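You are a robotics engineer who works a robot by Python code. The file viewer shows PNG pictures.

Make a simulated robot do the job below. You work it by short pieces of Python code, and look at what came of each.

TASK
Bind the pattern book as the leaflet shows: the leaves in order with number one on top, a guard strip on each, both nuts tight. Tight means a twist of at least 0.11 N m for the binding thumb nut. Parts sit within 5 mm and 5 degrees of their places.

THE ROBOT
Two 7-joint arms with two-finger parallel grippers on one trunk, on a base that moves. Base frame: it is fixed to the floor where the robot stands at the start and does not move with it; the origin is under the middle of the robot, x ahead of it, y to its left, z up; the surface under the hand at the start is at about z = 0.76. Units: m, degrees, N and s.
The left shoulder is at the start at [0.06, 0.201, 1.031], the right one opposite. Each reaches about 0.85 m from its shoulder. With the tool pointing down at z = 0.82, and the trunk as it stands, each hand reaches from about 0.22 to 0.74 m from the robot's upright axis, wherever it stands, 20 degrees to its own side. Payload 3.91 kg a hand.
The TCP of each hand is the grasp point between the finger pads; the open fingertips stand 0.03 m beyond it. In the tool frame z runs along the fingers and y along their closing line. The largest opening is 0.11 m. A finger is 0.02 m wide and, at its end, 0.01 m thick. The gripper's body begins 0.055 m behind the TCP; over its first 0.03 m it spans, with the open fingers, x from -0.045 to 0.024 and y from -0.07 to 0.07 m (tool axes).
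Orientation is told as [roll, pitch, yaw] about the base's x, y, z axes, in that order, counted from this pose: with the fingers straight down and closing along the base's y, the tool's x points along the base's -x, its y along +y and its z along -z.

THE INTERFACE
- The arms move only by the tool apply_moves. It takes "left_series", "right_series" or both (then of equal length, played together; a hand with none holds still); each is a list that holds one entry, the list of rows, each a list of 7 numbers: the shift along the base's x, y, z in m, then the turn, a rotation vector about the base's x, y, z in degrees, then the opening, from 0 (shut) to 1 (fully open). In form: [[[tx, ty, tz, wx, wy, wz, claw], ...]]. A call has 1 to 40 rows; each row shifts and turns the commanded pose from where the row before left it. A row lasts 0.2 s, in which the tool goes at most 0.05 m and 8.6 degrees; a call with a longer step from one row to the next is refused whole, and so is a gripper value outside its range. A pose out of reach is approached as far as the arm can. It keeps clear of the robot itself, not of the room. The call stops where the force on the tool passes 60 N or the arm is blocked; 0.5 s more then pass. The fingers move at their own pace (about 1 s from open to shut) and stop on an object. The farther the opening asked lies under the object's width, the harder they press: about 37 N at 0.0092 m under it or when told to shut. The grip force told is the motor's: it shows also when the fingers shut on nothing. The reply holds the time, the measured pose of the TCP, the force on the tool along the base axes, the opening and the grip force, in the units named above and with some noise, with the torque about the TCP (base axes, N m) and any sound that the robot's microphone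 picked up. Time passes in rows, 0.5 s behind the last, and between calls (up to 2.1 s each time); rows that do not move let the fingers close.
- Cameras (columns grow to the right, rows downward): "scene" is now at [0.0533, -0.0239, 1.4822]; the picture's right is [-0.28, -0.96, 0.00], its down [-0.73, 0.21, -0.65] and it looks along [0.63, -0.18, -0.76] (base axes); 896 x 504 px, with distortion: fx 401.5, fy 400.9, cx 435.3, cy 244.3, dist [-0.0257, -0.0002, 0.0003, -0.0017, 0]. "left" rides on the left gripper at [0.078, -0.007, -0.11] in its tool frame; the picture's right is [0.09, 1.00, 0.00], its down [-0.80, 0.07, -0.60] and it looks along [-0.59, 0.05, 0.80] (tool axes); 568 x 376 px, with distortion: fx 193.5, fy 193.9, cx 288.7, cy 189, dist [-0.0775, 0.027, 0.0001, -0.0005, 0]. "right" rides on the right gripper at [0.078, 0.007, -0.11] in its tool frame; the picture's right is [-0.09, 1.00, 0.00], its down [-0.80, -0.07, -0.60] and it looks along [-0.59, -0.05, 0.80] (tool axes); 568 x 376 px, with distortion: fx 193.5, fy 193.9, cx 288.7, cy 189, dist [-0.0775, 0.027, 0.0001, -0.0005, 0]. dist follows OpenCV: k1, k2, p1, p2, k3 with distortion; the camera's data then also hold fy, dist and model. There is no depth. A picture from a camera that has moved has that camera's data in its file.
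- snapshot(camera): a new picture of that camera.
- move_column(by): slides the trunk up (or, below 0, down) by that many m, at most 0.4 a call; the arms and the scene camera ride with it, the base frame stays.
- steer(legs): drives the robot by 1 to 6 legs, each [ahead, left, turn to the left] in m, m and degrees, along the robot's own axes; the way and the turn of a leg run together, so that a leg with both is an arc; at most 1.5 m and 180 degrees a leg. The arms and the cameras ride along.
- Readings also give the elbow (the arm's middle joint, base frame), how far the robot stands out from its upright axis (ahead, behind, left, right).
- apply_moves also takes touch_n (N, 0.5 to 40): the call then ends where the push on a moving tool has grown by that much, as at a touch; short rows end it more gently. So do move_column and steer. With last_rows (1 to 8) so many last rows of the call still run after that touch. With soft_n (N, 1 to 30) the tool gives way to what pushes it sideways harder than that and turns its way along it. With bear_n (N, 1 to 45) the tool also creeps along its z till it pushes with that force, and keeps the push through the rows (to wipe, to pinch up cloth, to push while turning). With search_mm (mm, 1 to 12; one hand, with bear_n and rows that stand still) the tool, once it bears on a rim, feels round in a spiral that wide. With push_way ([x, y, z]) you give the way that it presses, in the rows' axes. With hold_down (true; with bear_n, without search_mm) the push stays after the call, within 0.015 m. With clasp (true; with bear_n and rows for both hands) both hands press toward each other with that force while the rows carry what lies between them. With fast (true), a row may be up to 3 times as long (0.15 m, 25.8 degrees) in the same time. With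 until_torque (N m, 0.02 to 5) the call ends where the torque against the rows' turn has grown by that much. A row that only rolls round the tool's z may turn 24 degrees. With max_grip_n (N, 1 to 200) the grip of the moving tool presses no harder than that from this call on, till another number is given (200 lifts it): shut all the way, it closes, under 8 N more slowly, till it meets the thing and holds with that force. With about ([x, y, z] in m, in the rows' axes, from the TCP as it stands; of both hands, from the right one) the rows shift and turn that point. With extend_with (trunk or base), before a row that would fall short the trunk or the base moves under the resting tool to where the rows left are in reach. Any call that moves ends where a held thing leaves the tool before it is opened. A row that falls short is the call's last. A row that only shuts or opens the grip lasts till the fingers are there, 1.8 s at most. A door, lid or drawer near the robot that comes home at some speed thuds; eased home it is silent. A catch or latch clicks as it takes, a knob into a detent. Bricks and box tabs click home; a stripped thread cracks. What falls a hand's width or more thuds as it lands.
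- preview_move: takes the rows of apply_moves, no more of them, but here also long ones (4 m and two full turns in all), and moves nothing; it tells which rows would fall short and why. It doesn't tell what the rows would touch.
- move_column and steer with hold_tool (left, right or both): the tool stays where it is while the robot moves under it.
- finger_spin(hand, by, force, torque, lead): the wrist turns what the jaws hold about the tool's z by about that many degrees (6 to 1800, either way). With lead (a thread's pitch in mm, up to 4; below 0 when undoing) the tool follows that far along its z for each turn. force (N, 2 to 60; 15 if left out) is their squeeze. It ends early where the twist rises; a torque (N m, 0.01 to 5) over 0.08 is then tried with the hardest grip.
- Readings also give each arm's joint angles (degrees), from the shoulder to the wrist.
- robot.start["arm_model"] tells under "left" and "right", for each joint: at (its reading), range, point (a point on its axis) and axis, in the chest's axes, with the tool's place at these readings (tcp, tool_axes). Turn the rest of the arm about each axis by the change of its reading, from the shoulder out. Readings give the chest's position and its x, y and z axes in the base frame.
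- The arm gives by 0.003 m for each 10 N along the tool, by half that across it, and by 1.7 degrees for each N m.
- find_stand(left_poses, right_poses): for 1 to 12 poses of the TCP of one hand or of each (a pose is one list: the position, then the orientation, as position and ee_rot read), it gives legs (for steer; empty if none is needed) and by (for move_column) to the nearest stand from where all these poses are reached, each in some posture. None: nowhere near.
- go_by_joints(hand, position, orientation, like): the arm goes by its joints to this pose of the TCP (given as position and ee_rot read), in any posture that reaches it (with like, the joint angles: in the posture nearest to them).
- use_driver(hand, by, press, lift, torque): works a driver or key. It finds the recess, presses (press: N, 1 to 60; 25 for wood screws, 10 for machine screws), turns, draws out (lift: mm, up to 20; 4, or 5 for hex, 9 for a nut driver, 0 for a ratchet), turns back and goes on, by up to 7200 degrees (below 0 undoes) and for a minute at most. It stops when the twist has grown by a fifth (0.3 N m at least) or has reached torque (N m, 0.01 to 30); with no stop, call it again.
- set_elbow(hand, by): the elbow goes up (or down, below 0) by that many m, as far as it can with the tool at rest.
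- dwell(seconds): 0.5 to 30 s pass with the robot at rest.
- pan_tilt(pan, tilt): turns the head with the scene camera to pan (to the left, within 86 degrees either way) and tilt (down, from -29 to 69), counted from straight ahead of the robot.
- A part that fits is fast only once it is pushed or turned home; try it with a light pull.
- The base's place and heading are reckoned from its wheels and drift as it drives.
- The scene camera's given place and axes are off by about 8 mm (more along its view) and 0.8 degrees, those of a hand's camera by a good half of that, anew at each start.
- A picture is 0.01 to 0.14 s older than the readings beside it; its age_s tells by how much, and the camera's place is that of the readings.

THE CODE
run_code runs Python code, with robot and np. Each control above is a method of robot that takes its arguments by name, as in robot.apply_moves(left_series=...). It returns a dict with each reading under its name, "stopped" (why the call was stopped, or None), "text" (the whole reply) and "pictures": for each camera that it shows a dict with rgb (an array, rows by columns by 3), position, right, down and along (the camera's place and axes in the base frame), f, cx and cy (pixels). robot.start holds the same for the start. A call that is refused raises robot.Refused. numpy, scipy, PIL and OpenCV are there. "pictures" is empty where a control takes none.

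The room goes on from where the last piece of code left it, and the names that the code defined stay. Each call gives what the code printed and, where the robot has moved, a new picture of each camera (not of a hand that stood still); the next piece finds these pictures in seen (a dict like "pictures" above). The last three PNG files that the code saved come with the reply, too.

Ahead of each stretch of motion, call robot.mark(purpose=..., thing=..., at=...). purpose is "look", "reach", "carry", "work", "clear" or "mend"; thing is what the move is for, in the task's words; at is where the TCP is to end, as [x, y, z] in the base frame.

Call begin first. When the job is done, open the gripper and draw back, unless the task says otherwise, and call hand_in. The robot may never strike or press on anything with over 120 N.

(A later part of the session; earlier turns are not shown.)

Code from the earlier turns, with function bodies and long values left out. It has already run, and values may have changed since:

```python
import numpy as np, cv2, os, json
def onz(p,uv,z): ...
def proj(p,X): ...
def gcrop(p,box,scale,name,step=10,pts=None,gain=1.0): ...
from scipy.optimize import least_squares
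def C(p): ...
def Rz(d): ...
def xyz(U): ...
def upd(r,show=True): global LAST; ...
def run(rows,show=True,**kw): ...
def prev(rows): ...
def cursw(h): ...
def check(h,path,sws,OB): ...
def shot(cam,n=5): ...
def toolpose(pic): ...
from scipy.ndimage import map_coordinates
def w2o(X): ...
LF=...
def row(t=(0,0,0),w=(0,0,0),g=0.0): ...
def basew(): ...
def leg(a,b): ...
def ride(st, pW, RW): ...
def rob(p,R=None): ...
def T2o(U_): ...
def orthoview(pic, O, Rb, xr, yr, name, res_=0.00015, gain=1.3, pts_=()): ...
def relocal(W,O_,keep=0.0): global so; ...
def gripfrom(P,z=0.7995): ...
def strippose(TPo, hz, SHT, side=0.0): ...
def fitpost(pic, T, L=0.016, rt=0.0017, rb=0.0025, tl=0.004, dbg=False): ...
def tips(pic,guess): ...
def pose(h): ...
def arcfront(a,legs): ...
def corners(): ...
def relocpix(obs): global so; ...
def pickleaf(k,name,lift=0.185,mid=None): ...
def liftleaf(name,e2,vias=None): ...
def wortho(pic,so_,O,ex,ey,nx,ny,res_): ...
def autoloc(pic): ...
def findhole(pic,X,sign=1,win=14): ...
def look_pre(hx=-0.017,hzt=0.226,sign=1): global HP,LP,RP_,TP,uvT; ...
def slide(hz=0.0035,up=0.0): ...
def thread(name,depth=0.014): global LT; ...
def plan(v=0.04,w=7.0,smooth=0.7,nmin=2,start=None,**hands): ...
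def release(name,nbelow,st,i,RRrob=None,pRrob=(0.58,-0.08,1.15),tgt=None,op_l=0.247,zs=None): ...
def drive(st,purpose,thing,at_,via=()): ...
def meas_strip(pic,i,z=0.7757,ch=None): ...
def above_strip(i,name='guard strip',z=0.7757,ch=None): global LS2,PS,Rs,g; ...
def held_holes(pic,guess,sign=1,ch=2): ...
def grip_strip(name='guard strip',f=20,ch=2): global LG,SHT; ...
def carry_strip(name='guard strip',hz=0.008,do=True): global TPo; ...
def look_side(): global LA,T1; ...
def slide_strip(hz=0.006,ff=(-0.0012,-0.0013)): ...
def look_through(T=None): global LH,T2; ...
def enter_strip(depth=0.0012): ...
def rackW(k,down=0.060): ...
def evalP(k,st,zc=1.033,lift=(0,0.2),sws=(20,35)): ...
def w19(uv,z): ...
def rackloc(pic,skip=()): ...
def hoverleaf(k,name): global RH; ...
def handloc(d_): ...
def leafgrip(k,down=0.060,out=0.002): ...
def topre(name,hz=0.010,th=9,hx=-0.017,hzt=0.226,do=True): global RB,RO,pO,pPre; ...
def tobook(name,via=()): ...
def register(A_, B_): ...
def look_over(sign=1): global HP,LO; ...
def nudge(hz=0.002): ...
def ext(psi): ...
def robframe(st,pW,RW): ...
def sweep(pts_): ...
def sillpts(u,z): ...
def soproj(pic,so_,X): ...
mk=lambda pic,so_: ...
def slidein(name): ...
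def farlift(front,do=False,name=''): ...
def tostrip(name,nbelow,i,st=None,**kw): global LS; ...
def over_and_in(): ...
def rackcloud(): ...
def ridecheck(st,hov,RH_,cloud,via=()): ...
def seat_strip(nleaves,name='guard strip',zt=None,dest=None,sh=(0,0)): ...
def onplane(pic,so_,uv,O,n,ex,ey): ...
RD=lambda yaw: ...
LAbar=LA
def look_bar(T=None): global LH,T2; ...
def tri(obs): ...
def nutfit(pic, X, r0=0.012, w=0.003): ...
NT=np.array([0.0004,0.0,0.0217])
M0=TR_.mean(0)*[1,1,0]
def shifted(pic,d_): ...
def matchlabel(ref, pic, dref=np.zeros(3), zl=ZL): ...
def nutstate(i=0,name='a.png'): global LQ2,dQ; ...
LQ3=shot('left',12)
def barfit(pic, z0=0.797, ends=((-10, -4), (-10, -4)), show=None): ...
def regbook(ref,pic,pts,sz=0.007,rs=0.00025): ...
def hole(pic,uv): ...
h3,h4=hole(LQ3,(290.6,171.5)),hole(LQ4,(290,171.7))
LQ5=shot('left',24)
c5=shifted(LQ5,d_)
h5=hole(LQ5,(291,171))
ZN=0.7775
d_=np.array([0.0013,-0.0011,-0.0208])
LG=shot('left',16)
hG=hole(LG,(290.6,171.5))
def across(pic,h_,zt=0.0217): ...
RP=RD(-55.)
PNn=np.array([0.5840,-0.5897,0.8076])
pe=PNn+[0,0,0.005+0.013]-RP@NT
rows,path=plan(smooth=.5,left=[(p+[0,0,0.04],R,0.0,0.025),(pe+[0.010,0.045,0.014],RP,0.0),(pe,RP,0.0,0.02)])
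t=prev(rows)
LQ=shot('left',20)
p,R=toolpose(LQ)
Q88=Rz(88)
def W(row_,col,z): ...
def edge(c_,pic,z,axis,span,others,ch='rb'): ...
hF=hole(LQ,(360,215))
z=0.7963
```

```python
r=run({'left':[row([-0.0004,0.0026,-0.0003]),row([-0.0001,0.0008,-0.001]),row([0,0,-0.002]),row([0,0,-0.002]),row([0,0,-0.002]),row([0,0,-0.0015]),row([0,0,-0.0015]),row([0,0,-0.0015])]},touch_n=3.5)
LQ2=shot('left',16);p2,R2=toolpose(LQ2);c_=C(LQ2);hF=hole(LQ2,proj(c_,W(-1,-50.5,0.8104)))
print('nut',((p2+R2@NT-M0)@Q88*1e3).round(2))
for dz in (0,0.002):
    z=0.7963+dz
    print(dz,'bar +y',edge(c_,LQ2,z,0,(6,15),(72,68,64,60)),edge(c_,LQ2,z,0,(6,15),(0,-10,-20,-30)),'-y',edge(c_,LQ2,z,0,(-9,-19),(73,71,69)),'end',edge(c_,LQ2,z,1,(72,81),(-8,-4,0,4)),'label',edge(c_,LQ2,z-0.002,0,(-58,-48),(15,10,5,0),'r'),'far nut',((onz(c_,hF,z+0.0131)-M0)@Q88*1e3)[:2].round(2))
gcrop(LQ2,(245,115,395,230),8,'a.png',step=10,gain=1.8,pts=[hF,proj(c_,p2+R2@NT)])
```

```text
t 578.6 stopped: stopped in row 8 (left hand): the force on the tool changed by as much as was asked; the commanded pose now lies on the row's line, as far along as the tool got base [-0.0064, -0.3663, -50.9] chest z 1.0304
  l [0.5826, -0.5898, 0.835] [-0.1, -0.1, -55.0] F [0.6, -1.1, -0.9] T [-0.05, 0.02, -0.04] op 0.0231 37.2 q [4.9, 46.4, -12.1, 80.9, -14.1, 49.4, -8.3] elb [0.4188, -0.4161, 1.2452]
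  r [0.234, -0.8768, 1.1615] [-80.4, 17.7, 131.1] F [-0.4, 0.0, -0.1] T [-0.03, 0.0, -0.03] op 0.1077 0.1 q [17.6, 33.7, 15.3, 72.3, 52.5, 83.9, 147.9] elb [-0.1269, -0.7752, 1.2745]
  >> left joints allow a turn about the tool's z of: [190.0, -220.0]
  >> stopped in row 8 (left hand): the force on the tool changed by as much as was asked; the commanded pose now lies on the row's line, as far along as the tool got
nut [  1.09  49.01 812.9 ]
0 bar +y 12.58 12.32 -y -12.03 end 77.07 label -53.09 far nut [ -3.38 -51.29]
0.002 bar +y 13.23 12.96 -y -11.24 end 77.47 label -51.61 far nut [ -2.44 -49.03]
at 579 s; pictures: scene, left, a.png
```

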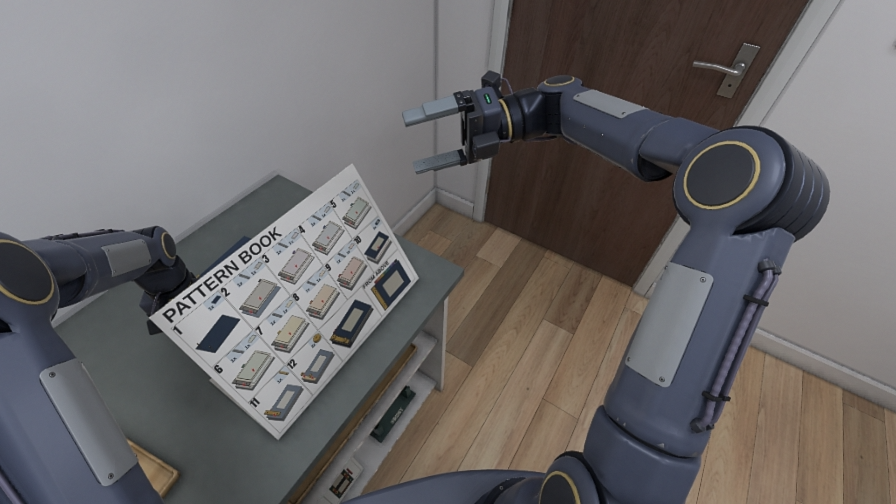

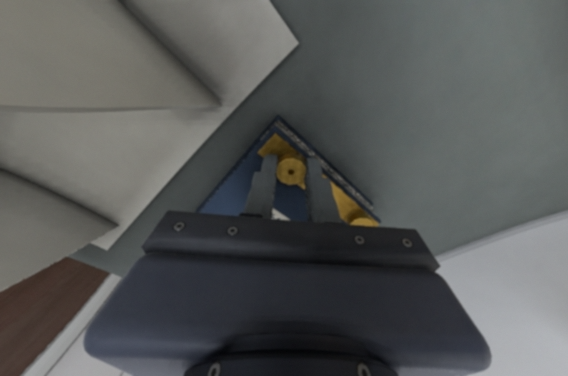

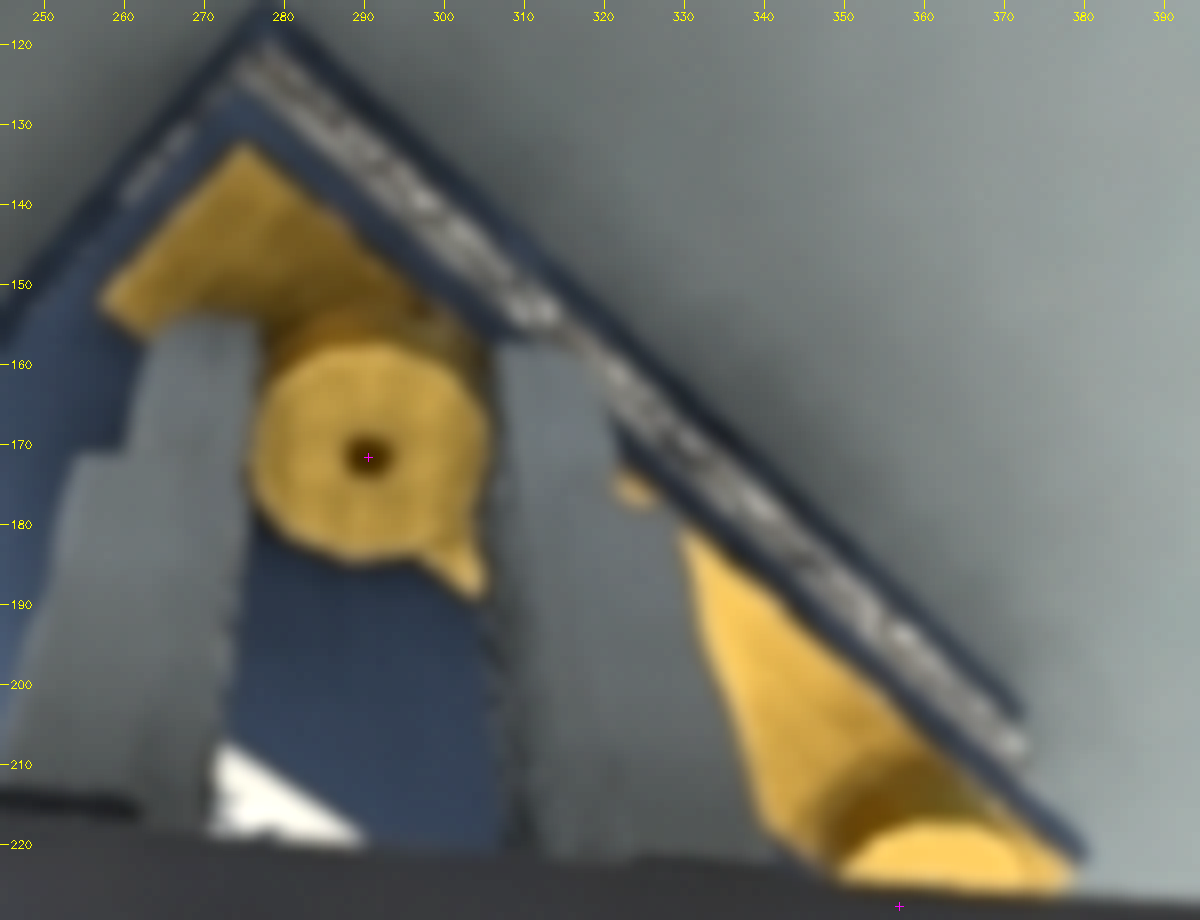

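```python
p,R=pose('left')
robot.mark(purpose='work',thing='binding thumb nut',at=list(map(float,p-[0,0,0.004])))
w=R[:,2]
r=run({'left':[row(w=w*a) for a in (8,16,20,20,20,14,7)]},bear_n=4,until_torque=0.09)
LQ3=shot('left',12);p3,R3=toolpose(LQ3);print(p3,p,cursw('left'))
gcrop(LQ3,(220,20,380,230),5,'a.png',step=10,gain=1.4,pts=[proj(C(LQ3),p3+R3@NT)])
```

```text
t 580.5 stopped: None base [-0.0064, -0.3663, -50.9] chest z 1.0304
  l [0.5826, -0.5898, 0.8347] [0.0, -0.1, -159.7] F [-1.9, 0.4, 4.3] T [0.01, 0.01, -0.01] op 0.0231 36.9 q [19.4, 46.5, 11.2, 80.8, -34.8, 54.2, -100.0] elb [0.455, -0.3668, 1.2217]
  r [0.2339, -0.8767, 1.1616] [-80.4, 17.7, 131.1] F [-0.2, -0.3, 0.8] T [0.01, -0.02, 0.01] op 0.1077 0.1 q [17.6, 33.7, 15.3, 72.2, 52.5, 83.9, 147.9] elb [-0.126, -0.7753, 1.2732]
  >> left joints allow a turn about the tool's z of: [80.0, -330.0]
[ 0.5835 -0.5907  0.8356] [ 0.5834 -0.5879  0.8346] 27.727354152303867
at 580 s; pictures: scene, left, a.png
```

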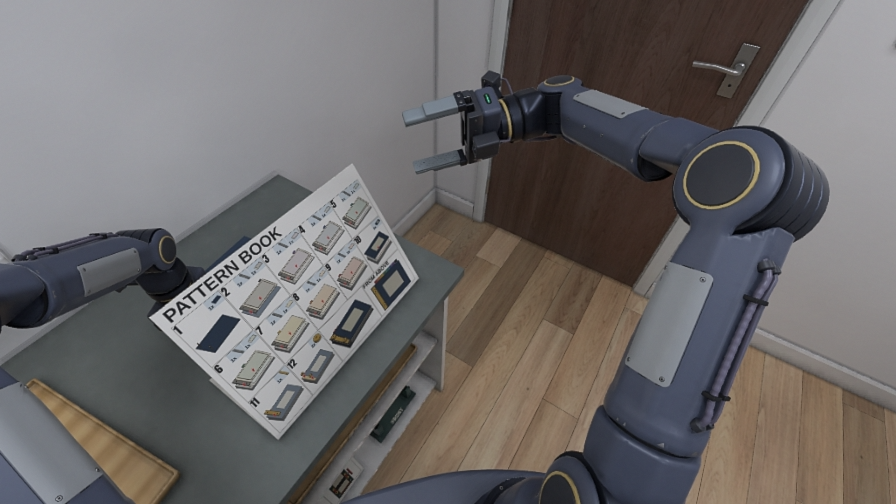

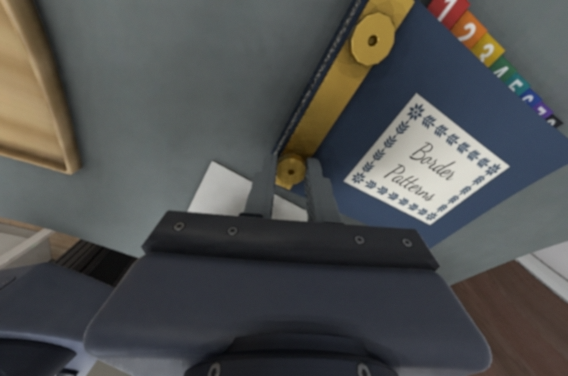

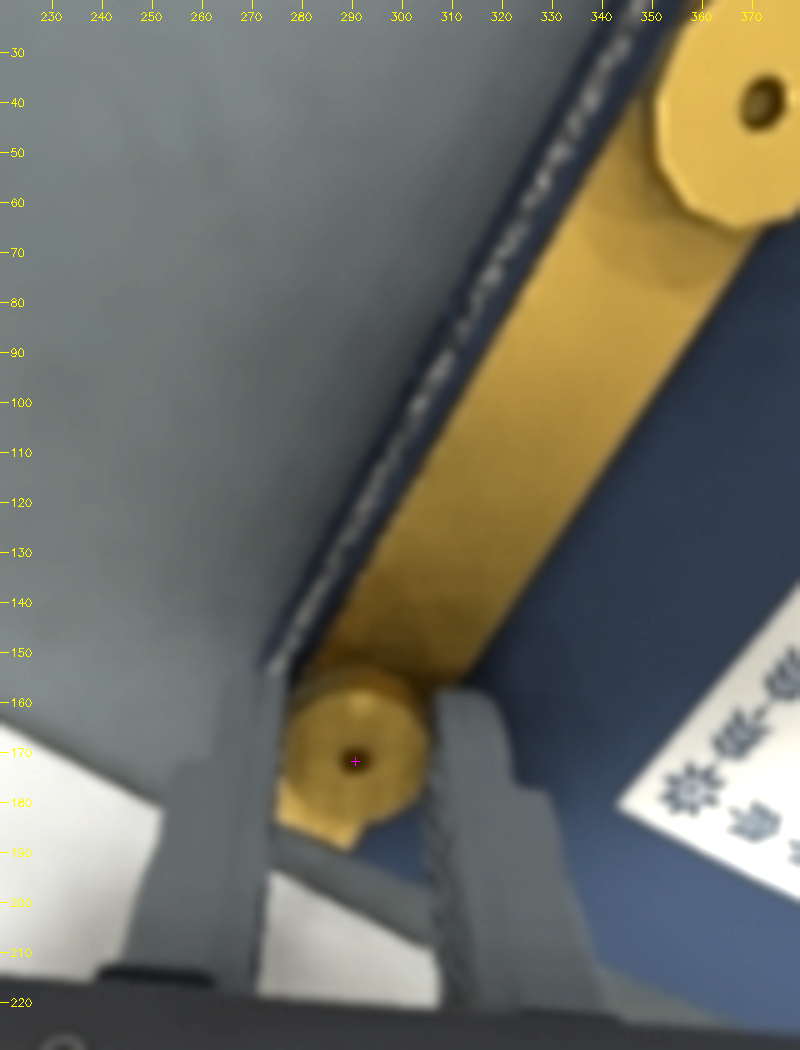

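```python
r=upd(robot.finger_spin(hand='left',by=1800,force=15,torque=0.17,lead=0.9))
LQ6=shot('left',20);p6,R6=toolpose(LQ6);print(p6)
gcrop(LQ6,(220,110,380,230),7,'b.png',step=10,gain=1.5,pts=[proj(C(LQ6),p6+R6@NT)])
```

```text
t 648.5 stopped: None base [-0.0064, -0.3663, -50.9] chest z 1.0304
  l [0.5833, -0.5894, 0.8336] [-0.4, -0.4, 139.9] F [0.5, 0.3, 0.8] T [0.02, 0.02, 0.0] op 0.0376 0.1 q [25.7, 48.2, 22.0, 80.3, -44.0, 58.3, -154.9] elb [0.4689, -0.3478, 1.2062]
  r [0.2342, -0.8767, 1.1615] [-80.4, 17.7, 131.1] F [0.1, 0.6, -0.1] T [0.03, 0.02, -0.02] op 0.1077 0.0 q [17.6, 33.7, 15.3, 72.2, 52.5, 83.9, 147.9] elb [-0.1291, -0.7741, 1.2757]
  >> fingers rolled: 1140.0
  >> strokes: 7
[ 0.584  -0.5891  0.8342]
at 648 s; pictures: scene, left, b.png
```

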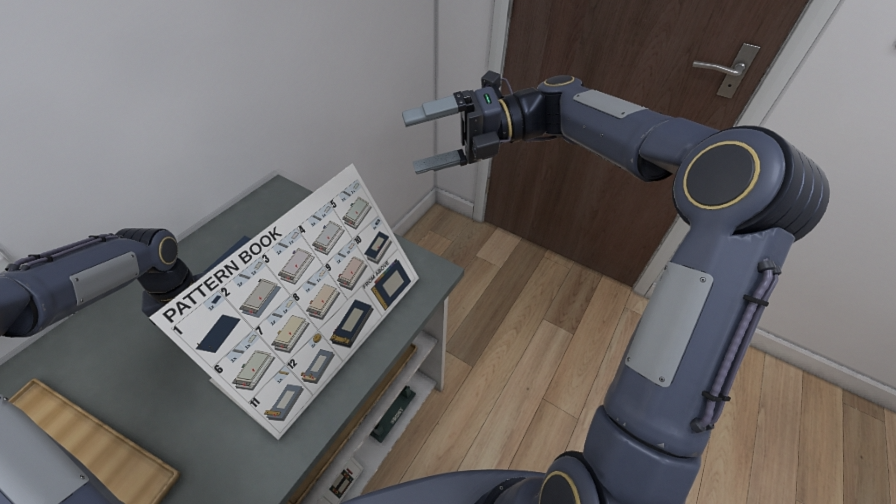

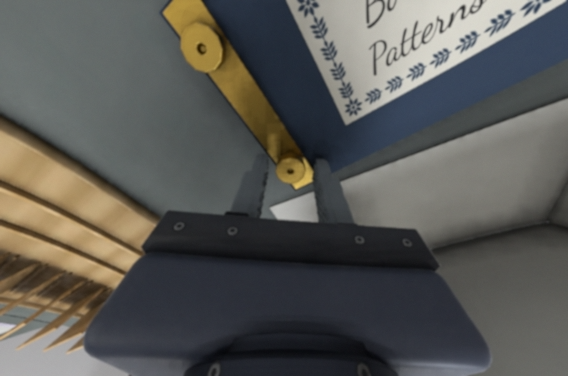

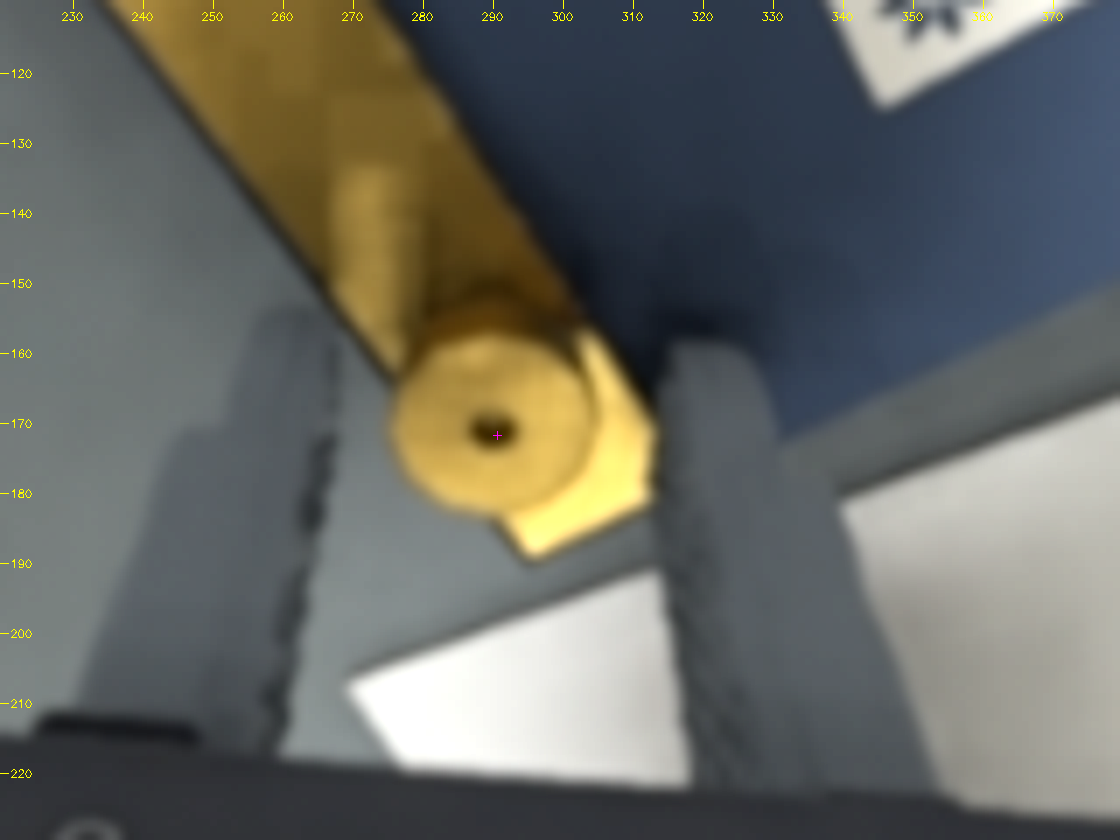

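```python
def heights(pic,zl=0.7943):
    p,R=toolpose(pic);d_,n_,e_=matchlabel(LAbar,pic,zl=zl);c_=shifted(pic,d_);print('label',(d_*1e3).round(2),n_,round(e_,2),'tcp above bar mm',round((p[2]+d_[2]-0.7963)*1e3,1))
    out=[]
    for col in (-51.2,48.8):
        h_=hole(pic,proj(c_,W(0.2,col,0.8095)));s_=least_squares(lambda z:proj(c_,W(0.2,col,z[0]))-h_,[0.81]);out.append(h_)
        print(' nut at',col,h_.round(1),'top above bar',round((s_.x[0]-0.7963)*1e3,1),s_.fun.round(2),'at 13.1:',((onz(c_,h_,0.8094)-M0)@Q88*1e3)[:2].round(2))
    P=dict(pic);P['position']=np.array(pic['position'])+d_
    orthoview(P,M0+[0,0,0.7963],Q88,(-.03,.03),(-.09,.09),'a.png',res_=0.00013,gain=1.3);return out
heights(LQ3);heights(LQ6);print(across(LQ6,hole(LQ6,(290,171))))
```

```text
label [-1.43  1.86 -2.92] 5 0.37 tcp above bar mm 36.4
 nut at -51.2 [373.6  39.5] top above bar 14.3 [-0.27 -1.88] at 13.1: [ -0.88 -50.84]
 nut at 48.8 [290.7 171.6] top above bar 15.9 [ 0.28 -0.  ] at 13.1: [-0.41 50.41]
label [-1.64  0.76 -1.8 ] 3 0.48 tcp above bar mm 36.1
 nut at -51.2 [199.5  48.4] top above bar 12.7 [ 0.   -0.86] at 13.1: [  0.4  -50.82]
 nut at 48.8 [289.8 171.3] top above bar 14.7 [0.36 0.  ] at 13.1: [ 0.98 49.45]
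[12.31 10.85]
at 648 s; pictures: a.png
```

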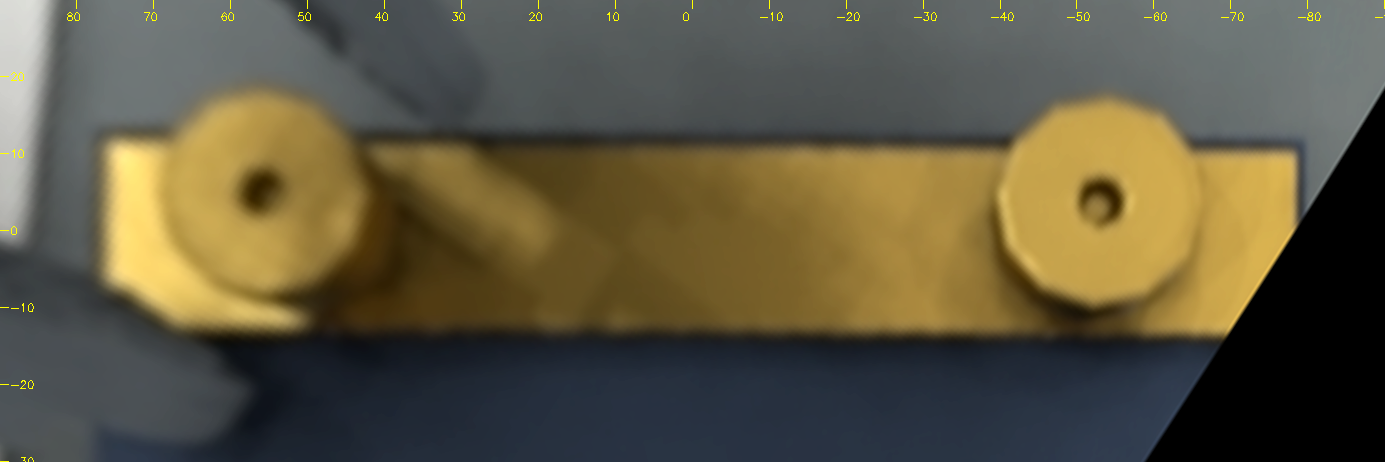

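```python
r=upd(robot.finger_spin(hand='left',by=1080,force=15,torque=0.17,lead=0.9))
LQ7=shot('left',20);p7,R7=toolpose(LQ7);print(p7)
gcrop(LQ7,(220,110,380,230),7,'b.png',step=10,gain=1.5,pts=[proj(C(LQ7),p7+R7@NT)])
```

```text
t 678.9 stopped: the twist at the wrist rose to the torque asked for base [-0.0064, -0.3663, -50.9] chest z 1.0304
  l [0.5839, -0.5886, 0.8347] [-0.1, 0.7, -66.0] F [-0.3, 0.1, -0.4] T [0.0, 0.0, 0.0] op 0.0356 0.0 q [6.0, 46.7, -10.4, 80.1, -15.8, 50.6, -18.3] elb [0.4228, -0.4102, 1.2378]
  r [0.2341, -0.8768, 1.1615] [-80.4, 17.7, 131.1] F [0.1, 1.1, 0.8] T [0.01, 0.0, 0.01] op 0.1077 0.1 q [17.6, 33.7, 15.3, 72.3, 52.5, 83.9, 147.9] elb [-0.1291, -0.7741, 1.2757]
  >> fingers rolled: 183.0
  >> strokes: 4
  >> stopped: the twist at the wrist rose to the torque asked for
[ 0.5832 -0.5894  0.8349]
at 679 s; pictures: scene, left, b.png
```

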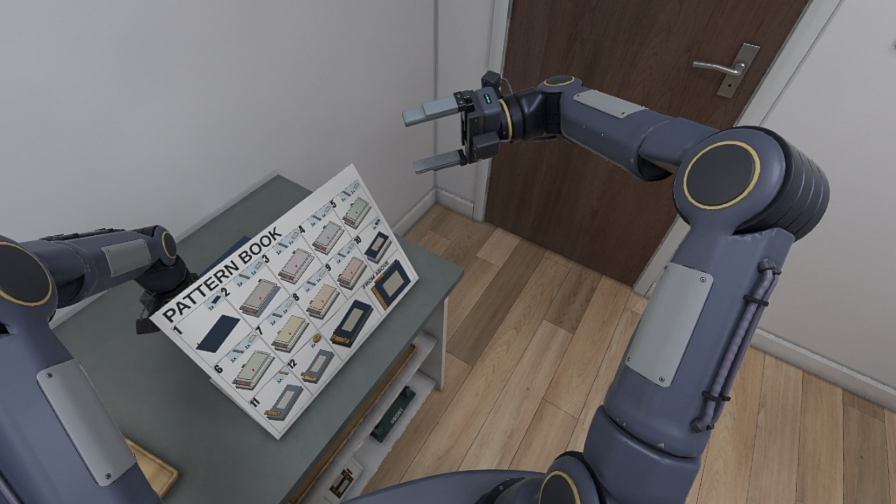

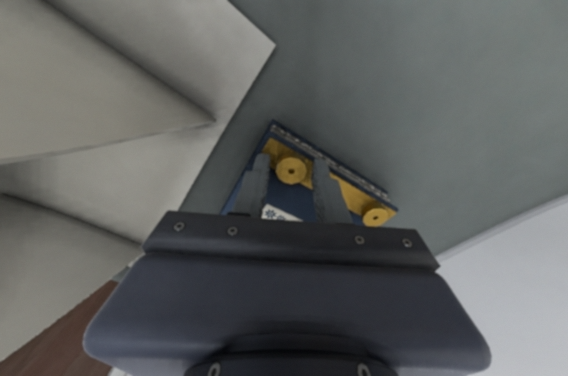

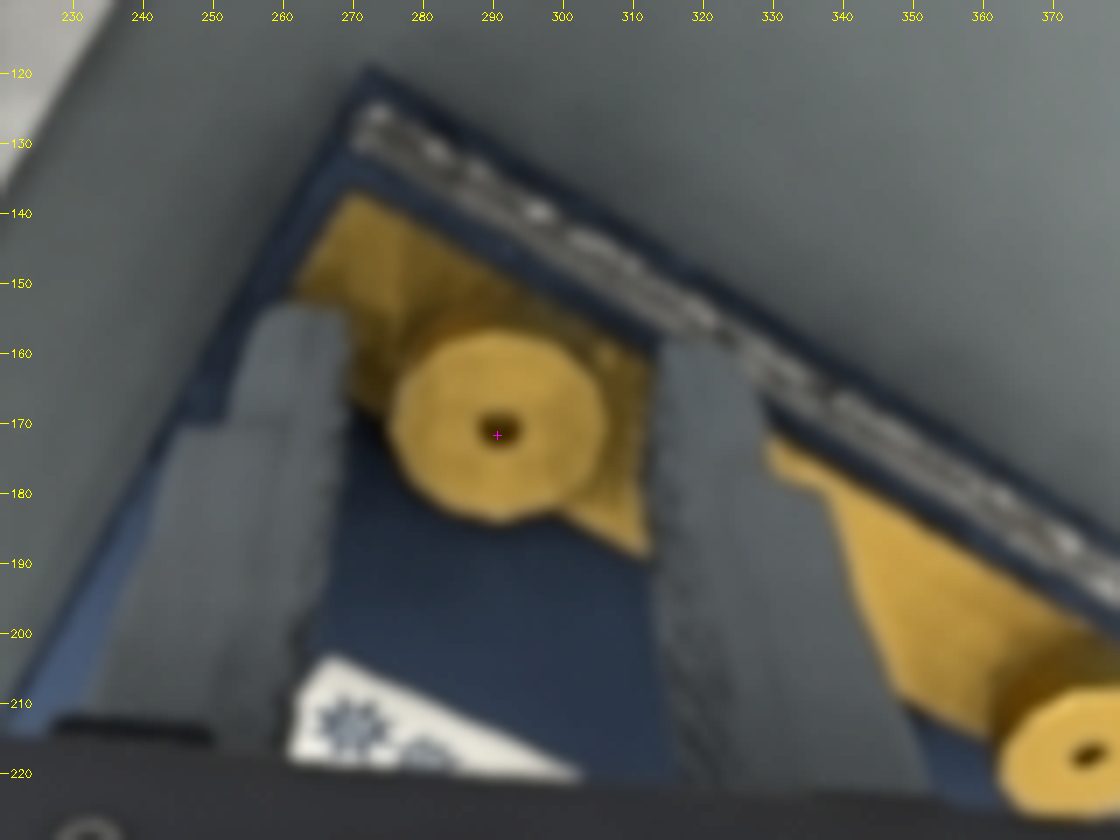

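```python
c_=C(LQ7);hN=hole(LQ7,(291,171));hF=hole(LQ7,(375,217.5));print(hN,hF,((c_['position']-M0)@Q88*1e3).round(1))
for dz in (0,0.001,0.002):
    z=0.7963+dz
    print(dz,'bar +y',edge(c_,LQ7,z,0,(6,15),(74,70,66)),edge(c_,LQ7,z,0,(6,15),(10,0,-10,-20,-30)),'end',edge(c_,LQ7,z,1,(72,81),(2,5,8)),'label',edge(c_,LQ7,z-0.002,0,(-58,-48),(35,25,15),'r'),'near',((onz(c_,hN,z+0.0131)-M0)@Q88*1e3)[:2].round(2),'far',((onz(c_,hF,z+0.0131)-M0)@Q88*1e3)[:2].round(2))
print(across(LQ7,hN),across(LQ5,h5))
```

```text
[290.92   171.0863] [375.074  217.4841] [ 69.2  92.2 949.3]
0 bar +y 10.9 10.19 end 76.35 label -55.75 near [-1.44 48.11] far [ -2.37 -53.16]
0.001 bar +y 11.29 10.54 end 76.46 label -54.94 near [-0.94 48.43] far [ -1.86 -52.12]
0.002 bar +y 11.68 10.89 end 76.58 label -54.15 near [-0.43 48.74] far [ -1.35 -51.08]
[12.65 12.37] [12.68 12.46]
at 679 s; pictures: none, as the robot has not moved
```

```python
p,R=pose('left');dl=Q88@[-0.0009,-0.0999,0];pe=p+dl+[0,0,-0.001]
robot.mark(purpose='reach',thing='binding thumb nut',at=list(map(float,pe)))
rows,path=plan(v=0.025,smooth=.45,left=[(p+[0,0,0.024],R,0.34,0.015),(pe+[0,0,0.025],R,0.34),(pe,R,0.34,0.012)])
print((path['left'][0]-p).round(4).tolist());t=prev(rows);assert 'every row' in t['text']
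for q_ in path['left'][0]: assert q_[2]-p[2]>0.013 or min(np.linalg.norm((q_-p)[:2]),np.linalg.norm((q_-pe)[:2]))<0.004
r=run(rows)
L8=shot('left',12);p8,R8=toolpose(L8);h8=hole(L8,(291,171));print(h8,(onz(C(L8),h8,p8[2]-0.0225)-p8)@R8*1e3,across(L8,h8))
gcrop(L8,(220,110,380,230),7,'b.png',step=10,gain=1.5,pts=[proj(C(L8),p8+R8@NT)])
```

```text
[[-0.0, 0.0, -0.0], [0.0, -0.0, 0.0055], [0.0007, -0.0, 0.016], [0.0114, -0.0005, 0.0233], [0.0331, -0.0015, 0.024], [0.0559, -0.0025, 0.024], [0.0786, -0.0035, 0.0239], [0.0962, -0.0042, 0.0214], [0.0998, -0.0044, 0.0121], [0.0998, -0.0044, 0.0034], [0.0998, -0.0044, -0.001]]
preview: every row is in reach
t 681.2 stopped: None base [-0.0064, -0.3663, -50.9] chest z 1.0303
  l [0.6841, -0.5926, 0.8318] [-0.2, 0.8, -66.0] F [-0.3, 0.6, -0.8] T [0.0, 0.0, -0.01] op 0.0372 0.0 q [14.2, 57.9, -8.5, 52.6, -13.4, 64.6, -28.2] elb [0.4604, -0.4246, 1.1743]
  r [0.2342, -0.8766, 1.1615] [-80.4, 17.7, 131.1] F [0.2, -0.4, -0.5] T [0.01, -0.02, 0.02] op 0.1077 0.1 q [17.6, 33.6, 15.3, 72.3, 52.6, 83.9, 147.9] elb [-0.1291, -0.7741, 1.2757]
  >> left joints allow a turn about the tool's z of: [160.0, -220.0]
[291.173  171.7301] [-0.0393  0.5178 22.5004] [12.72 12.59]
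at 681 s; pictures: scene, left, b.png
```

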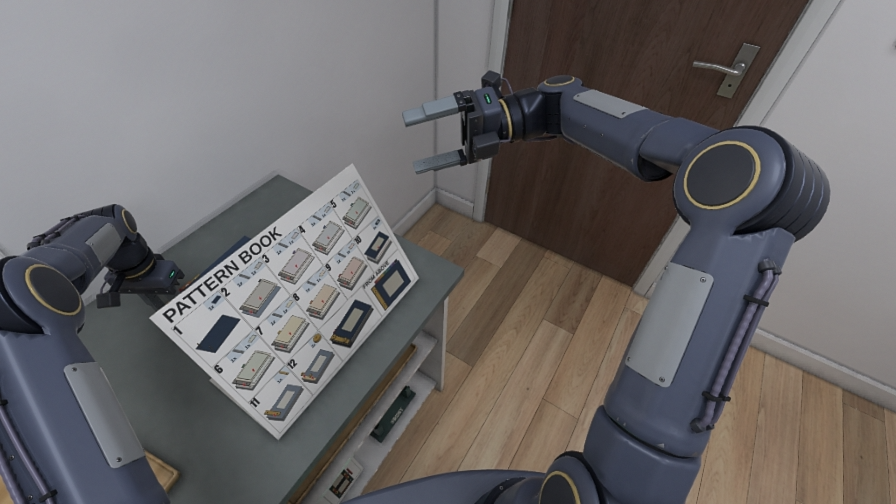

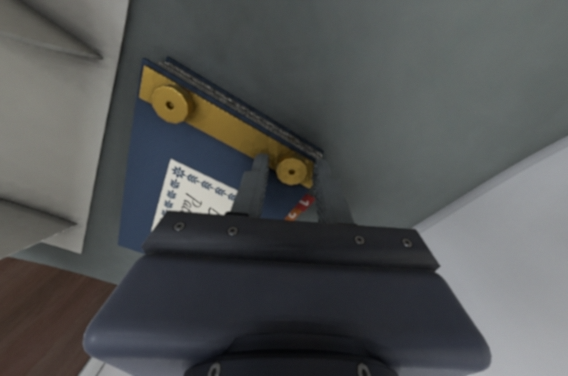

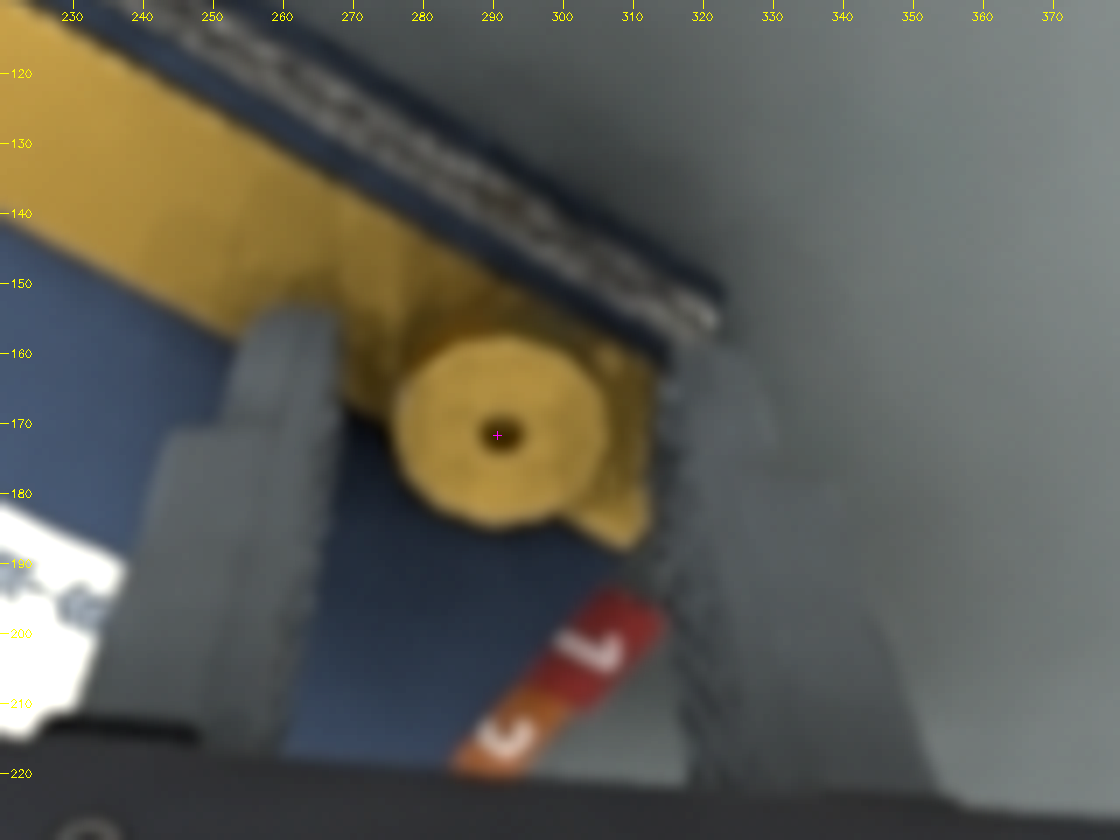

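```python
robot.mark(purpose='work',thing='binding thumb nut',at=list(map(float,p8)))
dy=R8[:,1]*0.0004
r=run({'left':[row(dy,g=0.25),row(g=0.0)]})
w=R8[:,2]
r=run({'left':[row(w=w*1.2) for i in range(30)]},until_torque=0.15)
L9=shot('left',12)
gcrop(L9,(220,110,380,230),7,'b.png',step=10,gain=1.5)
```

```text
t 682.2 stopped: None base [-0.0063, -0.3663, -50.9] chest z 1.0304
  l [0.684, -0.5924, 0.8328] [0.0, 0.4, -66.0] F [1.2, -0.2, 2.9] T [-0.02, -0.03, -0.01] op 0.0231 36.9 q [14.3, 57.6, -8.4, 53.1, -13.3, 63.9, -28.3] elb [0.4629, -0.422, 1.178]
  r [0.2343, -0.8766, 1.1615] [-80.4, 17.7, 131.1] F [-0.2, 0.5, 0.7] T [0.0, 0.01, -0.02] op 0.1077 0.1 q [17.6, 33.7, 15.3, 72.3, 52.6, 83.9, 147.9] elb [-0.1291, -0.7741, 1.2757]
  >> left joints allow a turn about the tool's z of: [160.0, -220.0]
t 684.1 stopped: stopped in row 7 (left hand): the torque grew by the amount asked; the commanded pose is now the measured one base [-0.0064, -0.3663, -50.9] chest z 1.0304
  l [0.6841, -0.5923, 0.8328] [-0.3, 0.7, -72.8] F [-2.2, -0.8, 0.5] T [-0.03, -0.02, -0.03] op 0.0226 37.1 q [14.9, 57.8, -7.2, 52.6, -14.5, 64.7, -34.6] elb [0.4625, -0.4166, 1.179]
  r [0.2341, -0.8767, 1.1615] [-80.4, 17.7, 131.1] F [0.8, 0.4, 0.1] T [0.01, 0.01, 0.01] op 0.1077 0.1 q [17.6, 33.7, 15.3, 72.3, 52.6, 83.9, 147.9] elb [-0.1291, -0.7741, 1.2757]
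  >> left joints allow a turn about the tool's z of: [150.0, -230.0]
  >> stopped in row 7 (left hand): the torque grew by the amount asked; the commanded pose is now the measured one
at 684 s; pictures: scene, left, b.png
```

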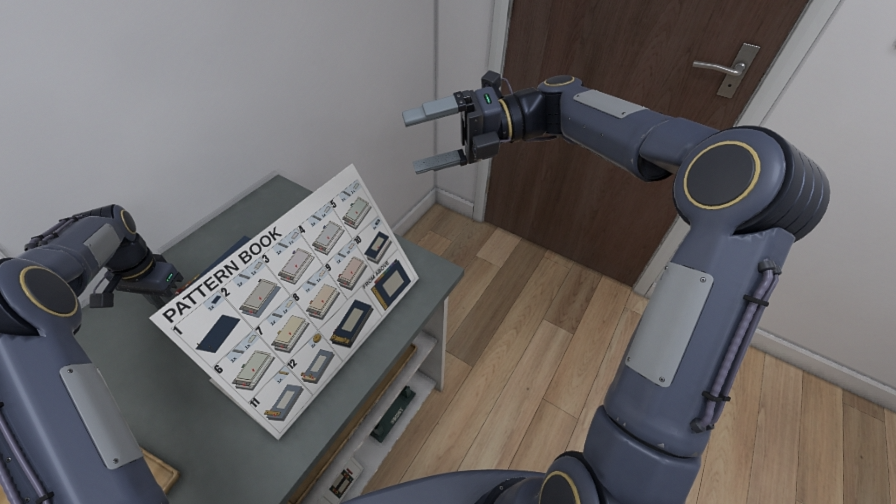

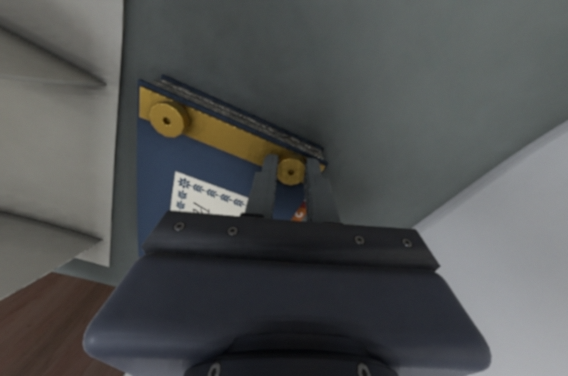

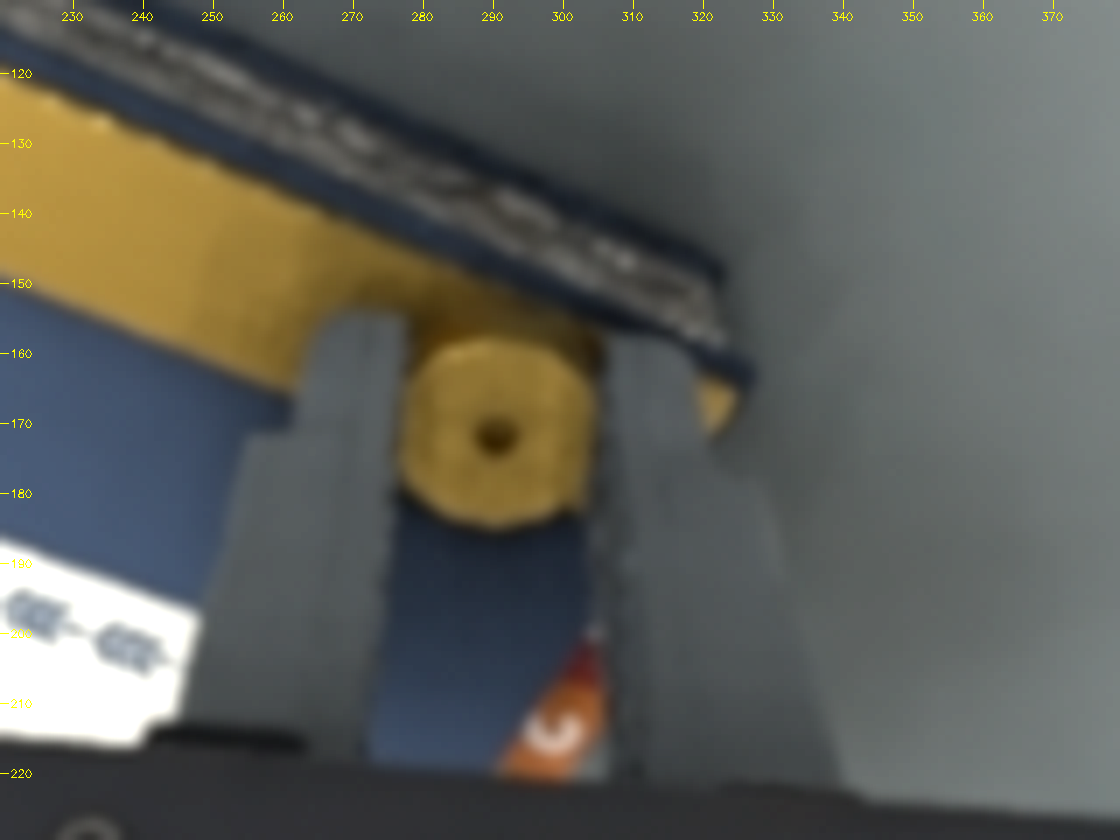

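```python
p,R=pose('left');pe=np.array([0.64,-0.55,1.06])
robot.mark(purpose='clear',thing='binding thumb nut',at=list(map(float,pe)))
rows,path=plan(smooth=.5,start={'left':(p,R,0.34)},left=[(p+[0,0,0.05],R,0.42,0.025),(pe,R,1.0)])
check('left',path,(10,20),w2o(xyz(LF)))
rows['left']=[row(g=0.34)]+rows['left'];t=prev(rows);assert 'every row' in t['text']
r=run(rows)
LZ=shot('left',24)
orthoview(LZ,M0+[0,0,0.795],Q88,(-.25,.05),(-.13,.13),'a.png',res_=0.0003,gain=1.4);
gcrop(LZ,(200,60,380,220),7,'b.png',step=10,gain=1.5)
```

```text
left sw 10 clear [0.12  0.1   0.063 0.115 0.103] err 0.0 qmin [  1.  35. -18.  51. -11.  65. -38.] qmax [ 13.  58. -11.  57.  -9.  86. -36.]
  left sw 20 clear [0.124 0.104 0.067 0.115 0.103] err 0.0 qmin [  9.  34.  -3.  51. -22.  66. -33.] qmax [ 18.  58.   1.  57. -18.  87. -31.]
preview: every row is in reach
t 687.2 stopped: None base [-0.0064, -0.3663, -50.9] chest z 1.0304
  l [0.6398, -0.5497, 1.0609] [-0.1, 0.4, -72.4] F [-0.2, -0.1, 0.0] T [0.0, 0.01, 0.0] op 0.1099 0.1 q [6.8, 33.2, -7.4, 56.8, -15.6, 86.1, -33.9] elb [0.3933, -0.3544, 1.2906]
  r [0.2343, -0.8768, 1.1614] [-80.4, 17.7, 131.1] F [0.6, 0.6, 0.9] T [0.01, 0.03, 0.02] op 0.1077 0.1 q [17.6, 33.7, 15.3, 72.2, 52.5, 83.9, 147.9] elb [-0.1263, -0.7745, 1.2768]
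  >> left joints allow a turn about the tool's z of: [150.0, -230.0]
at 687 s; pictures: scene, left, a.png, b.png
```

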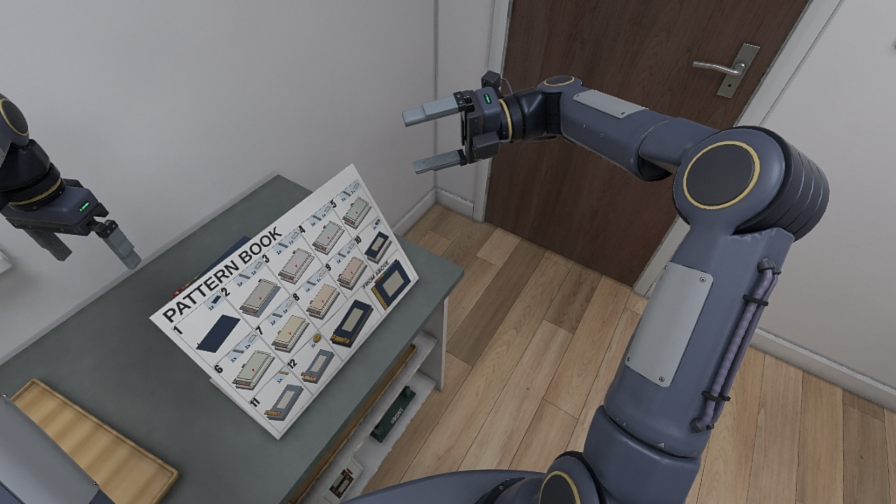

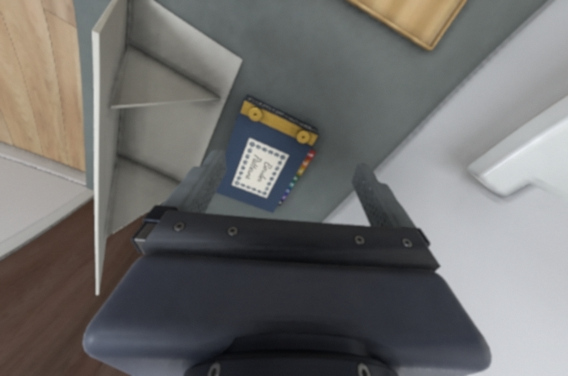

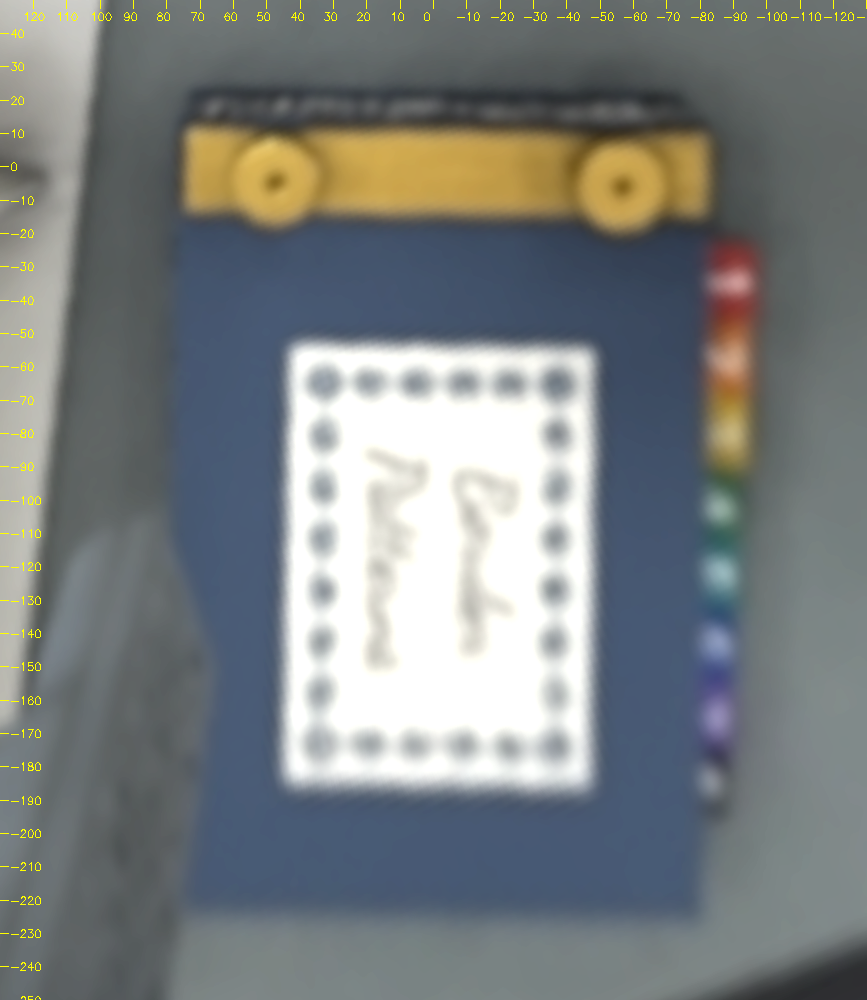

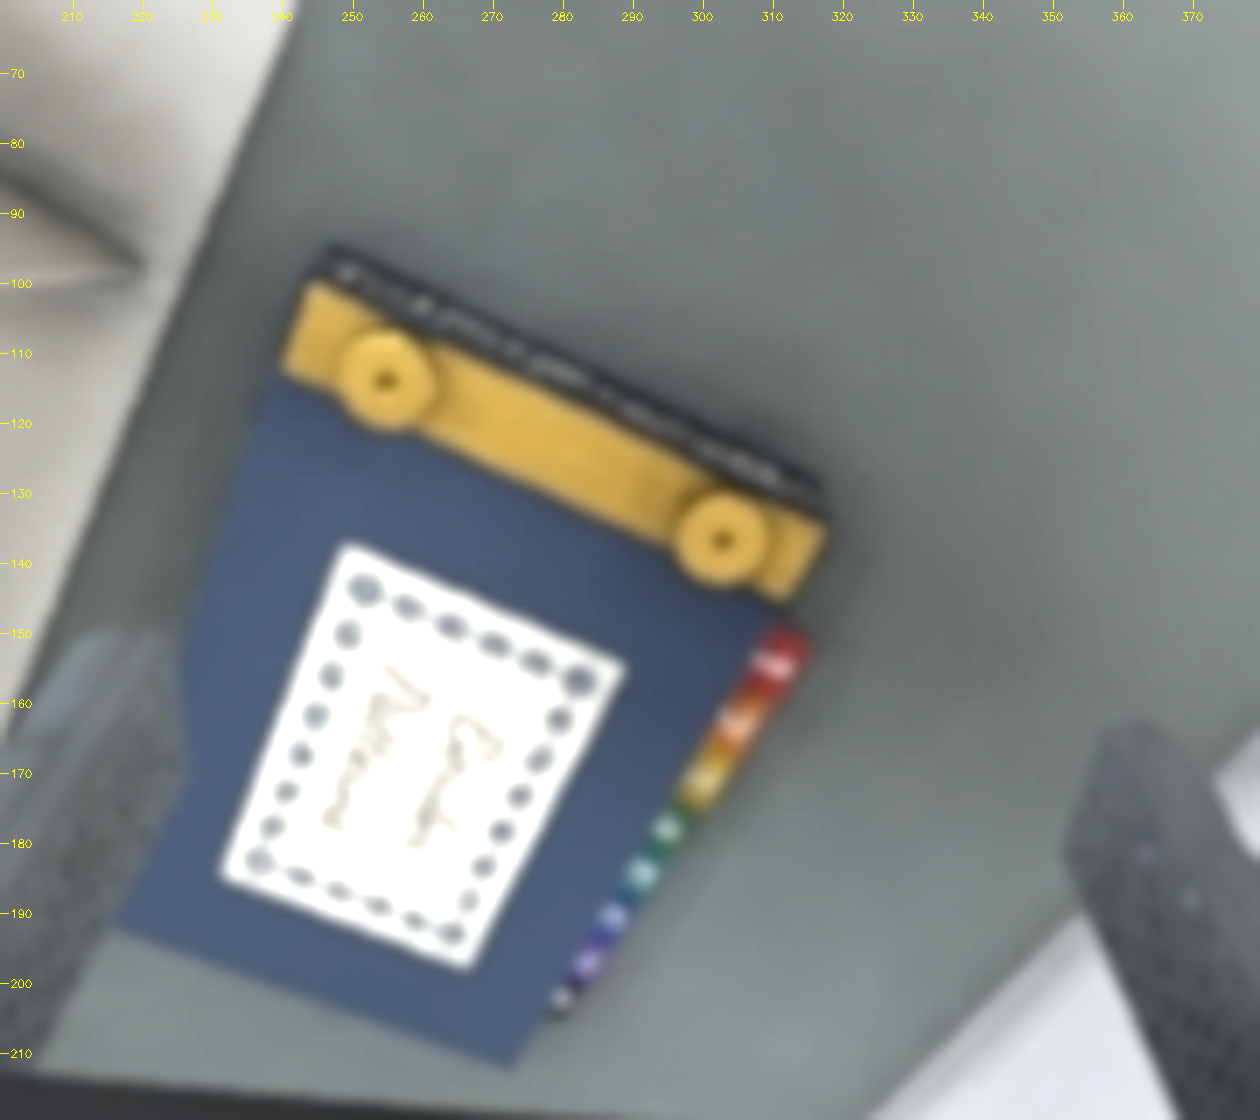

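Request:
hand_in()

```text
Handed in.
```

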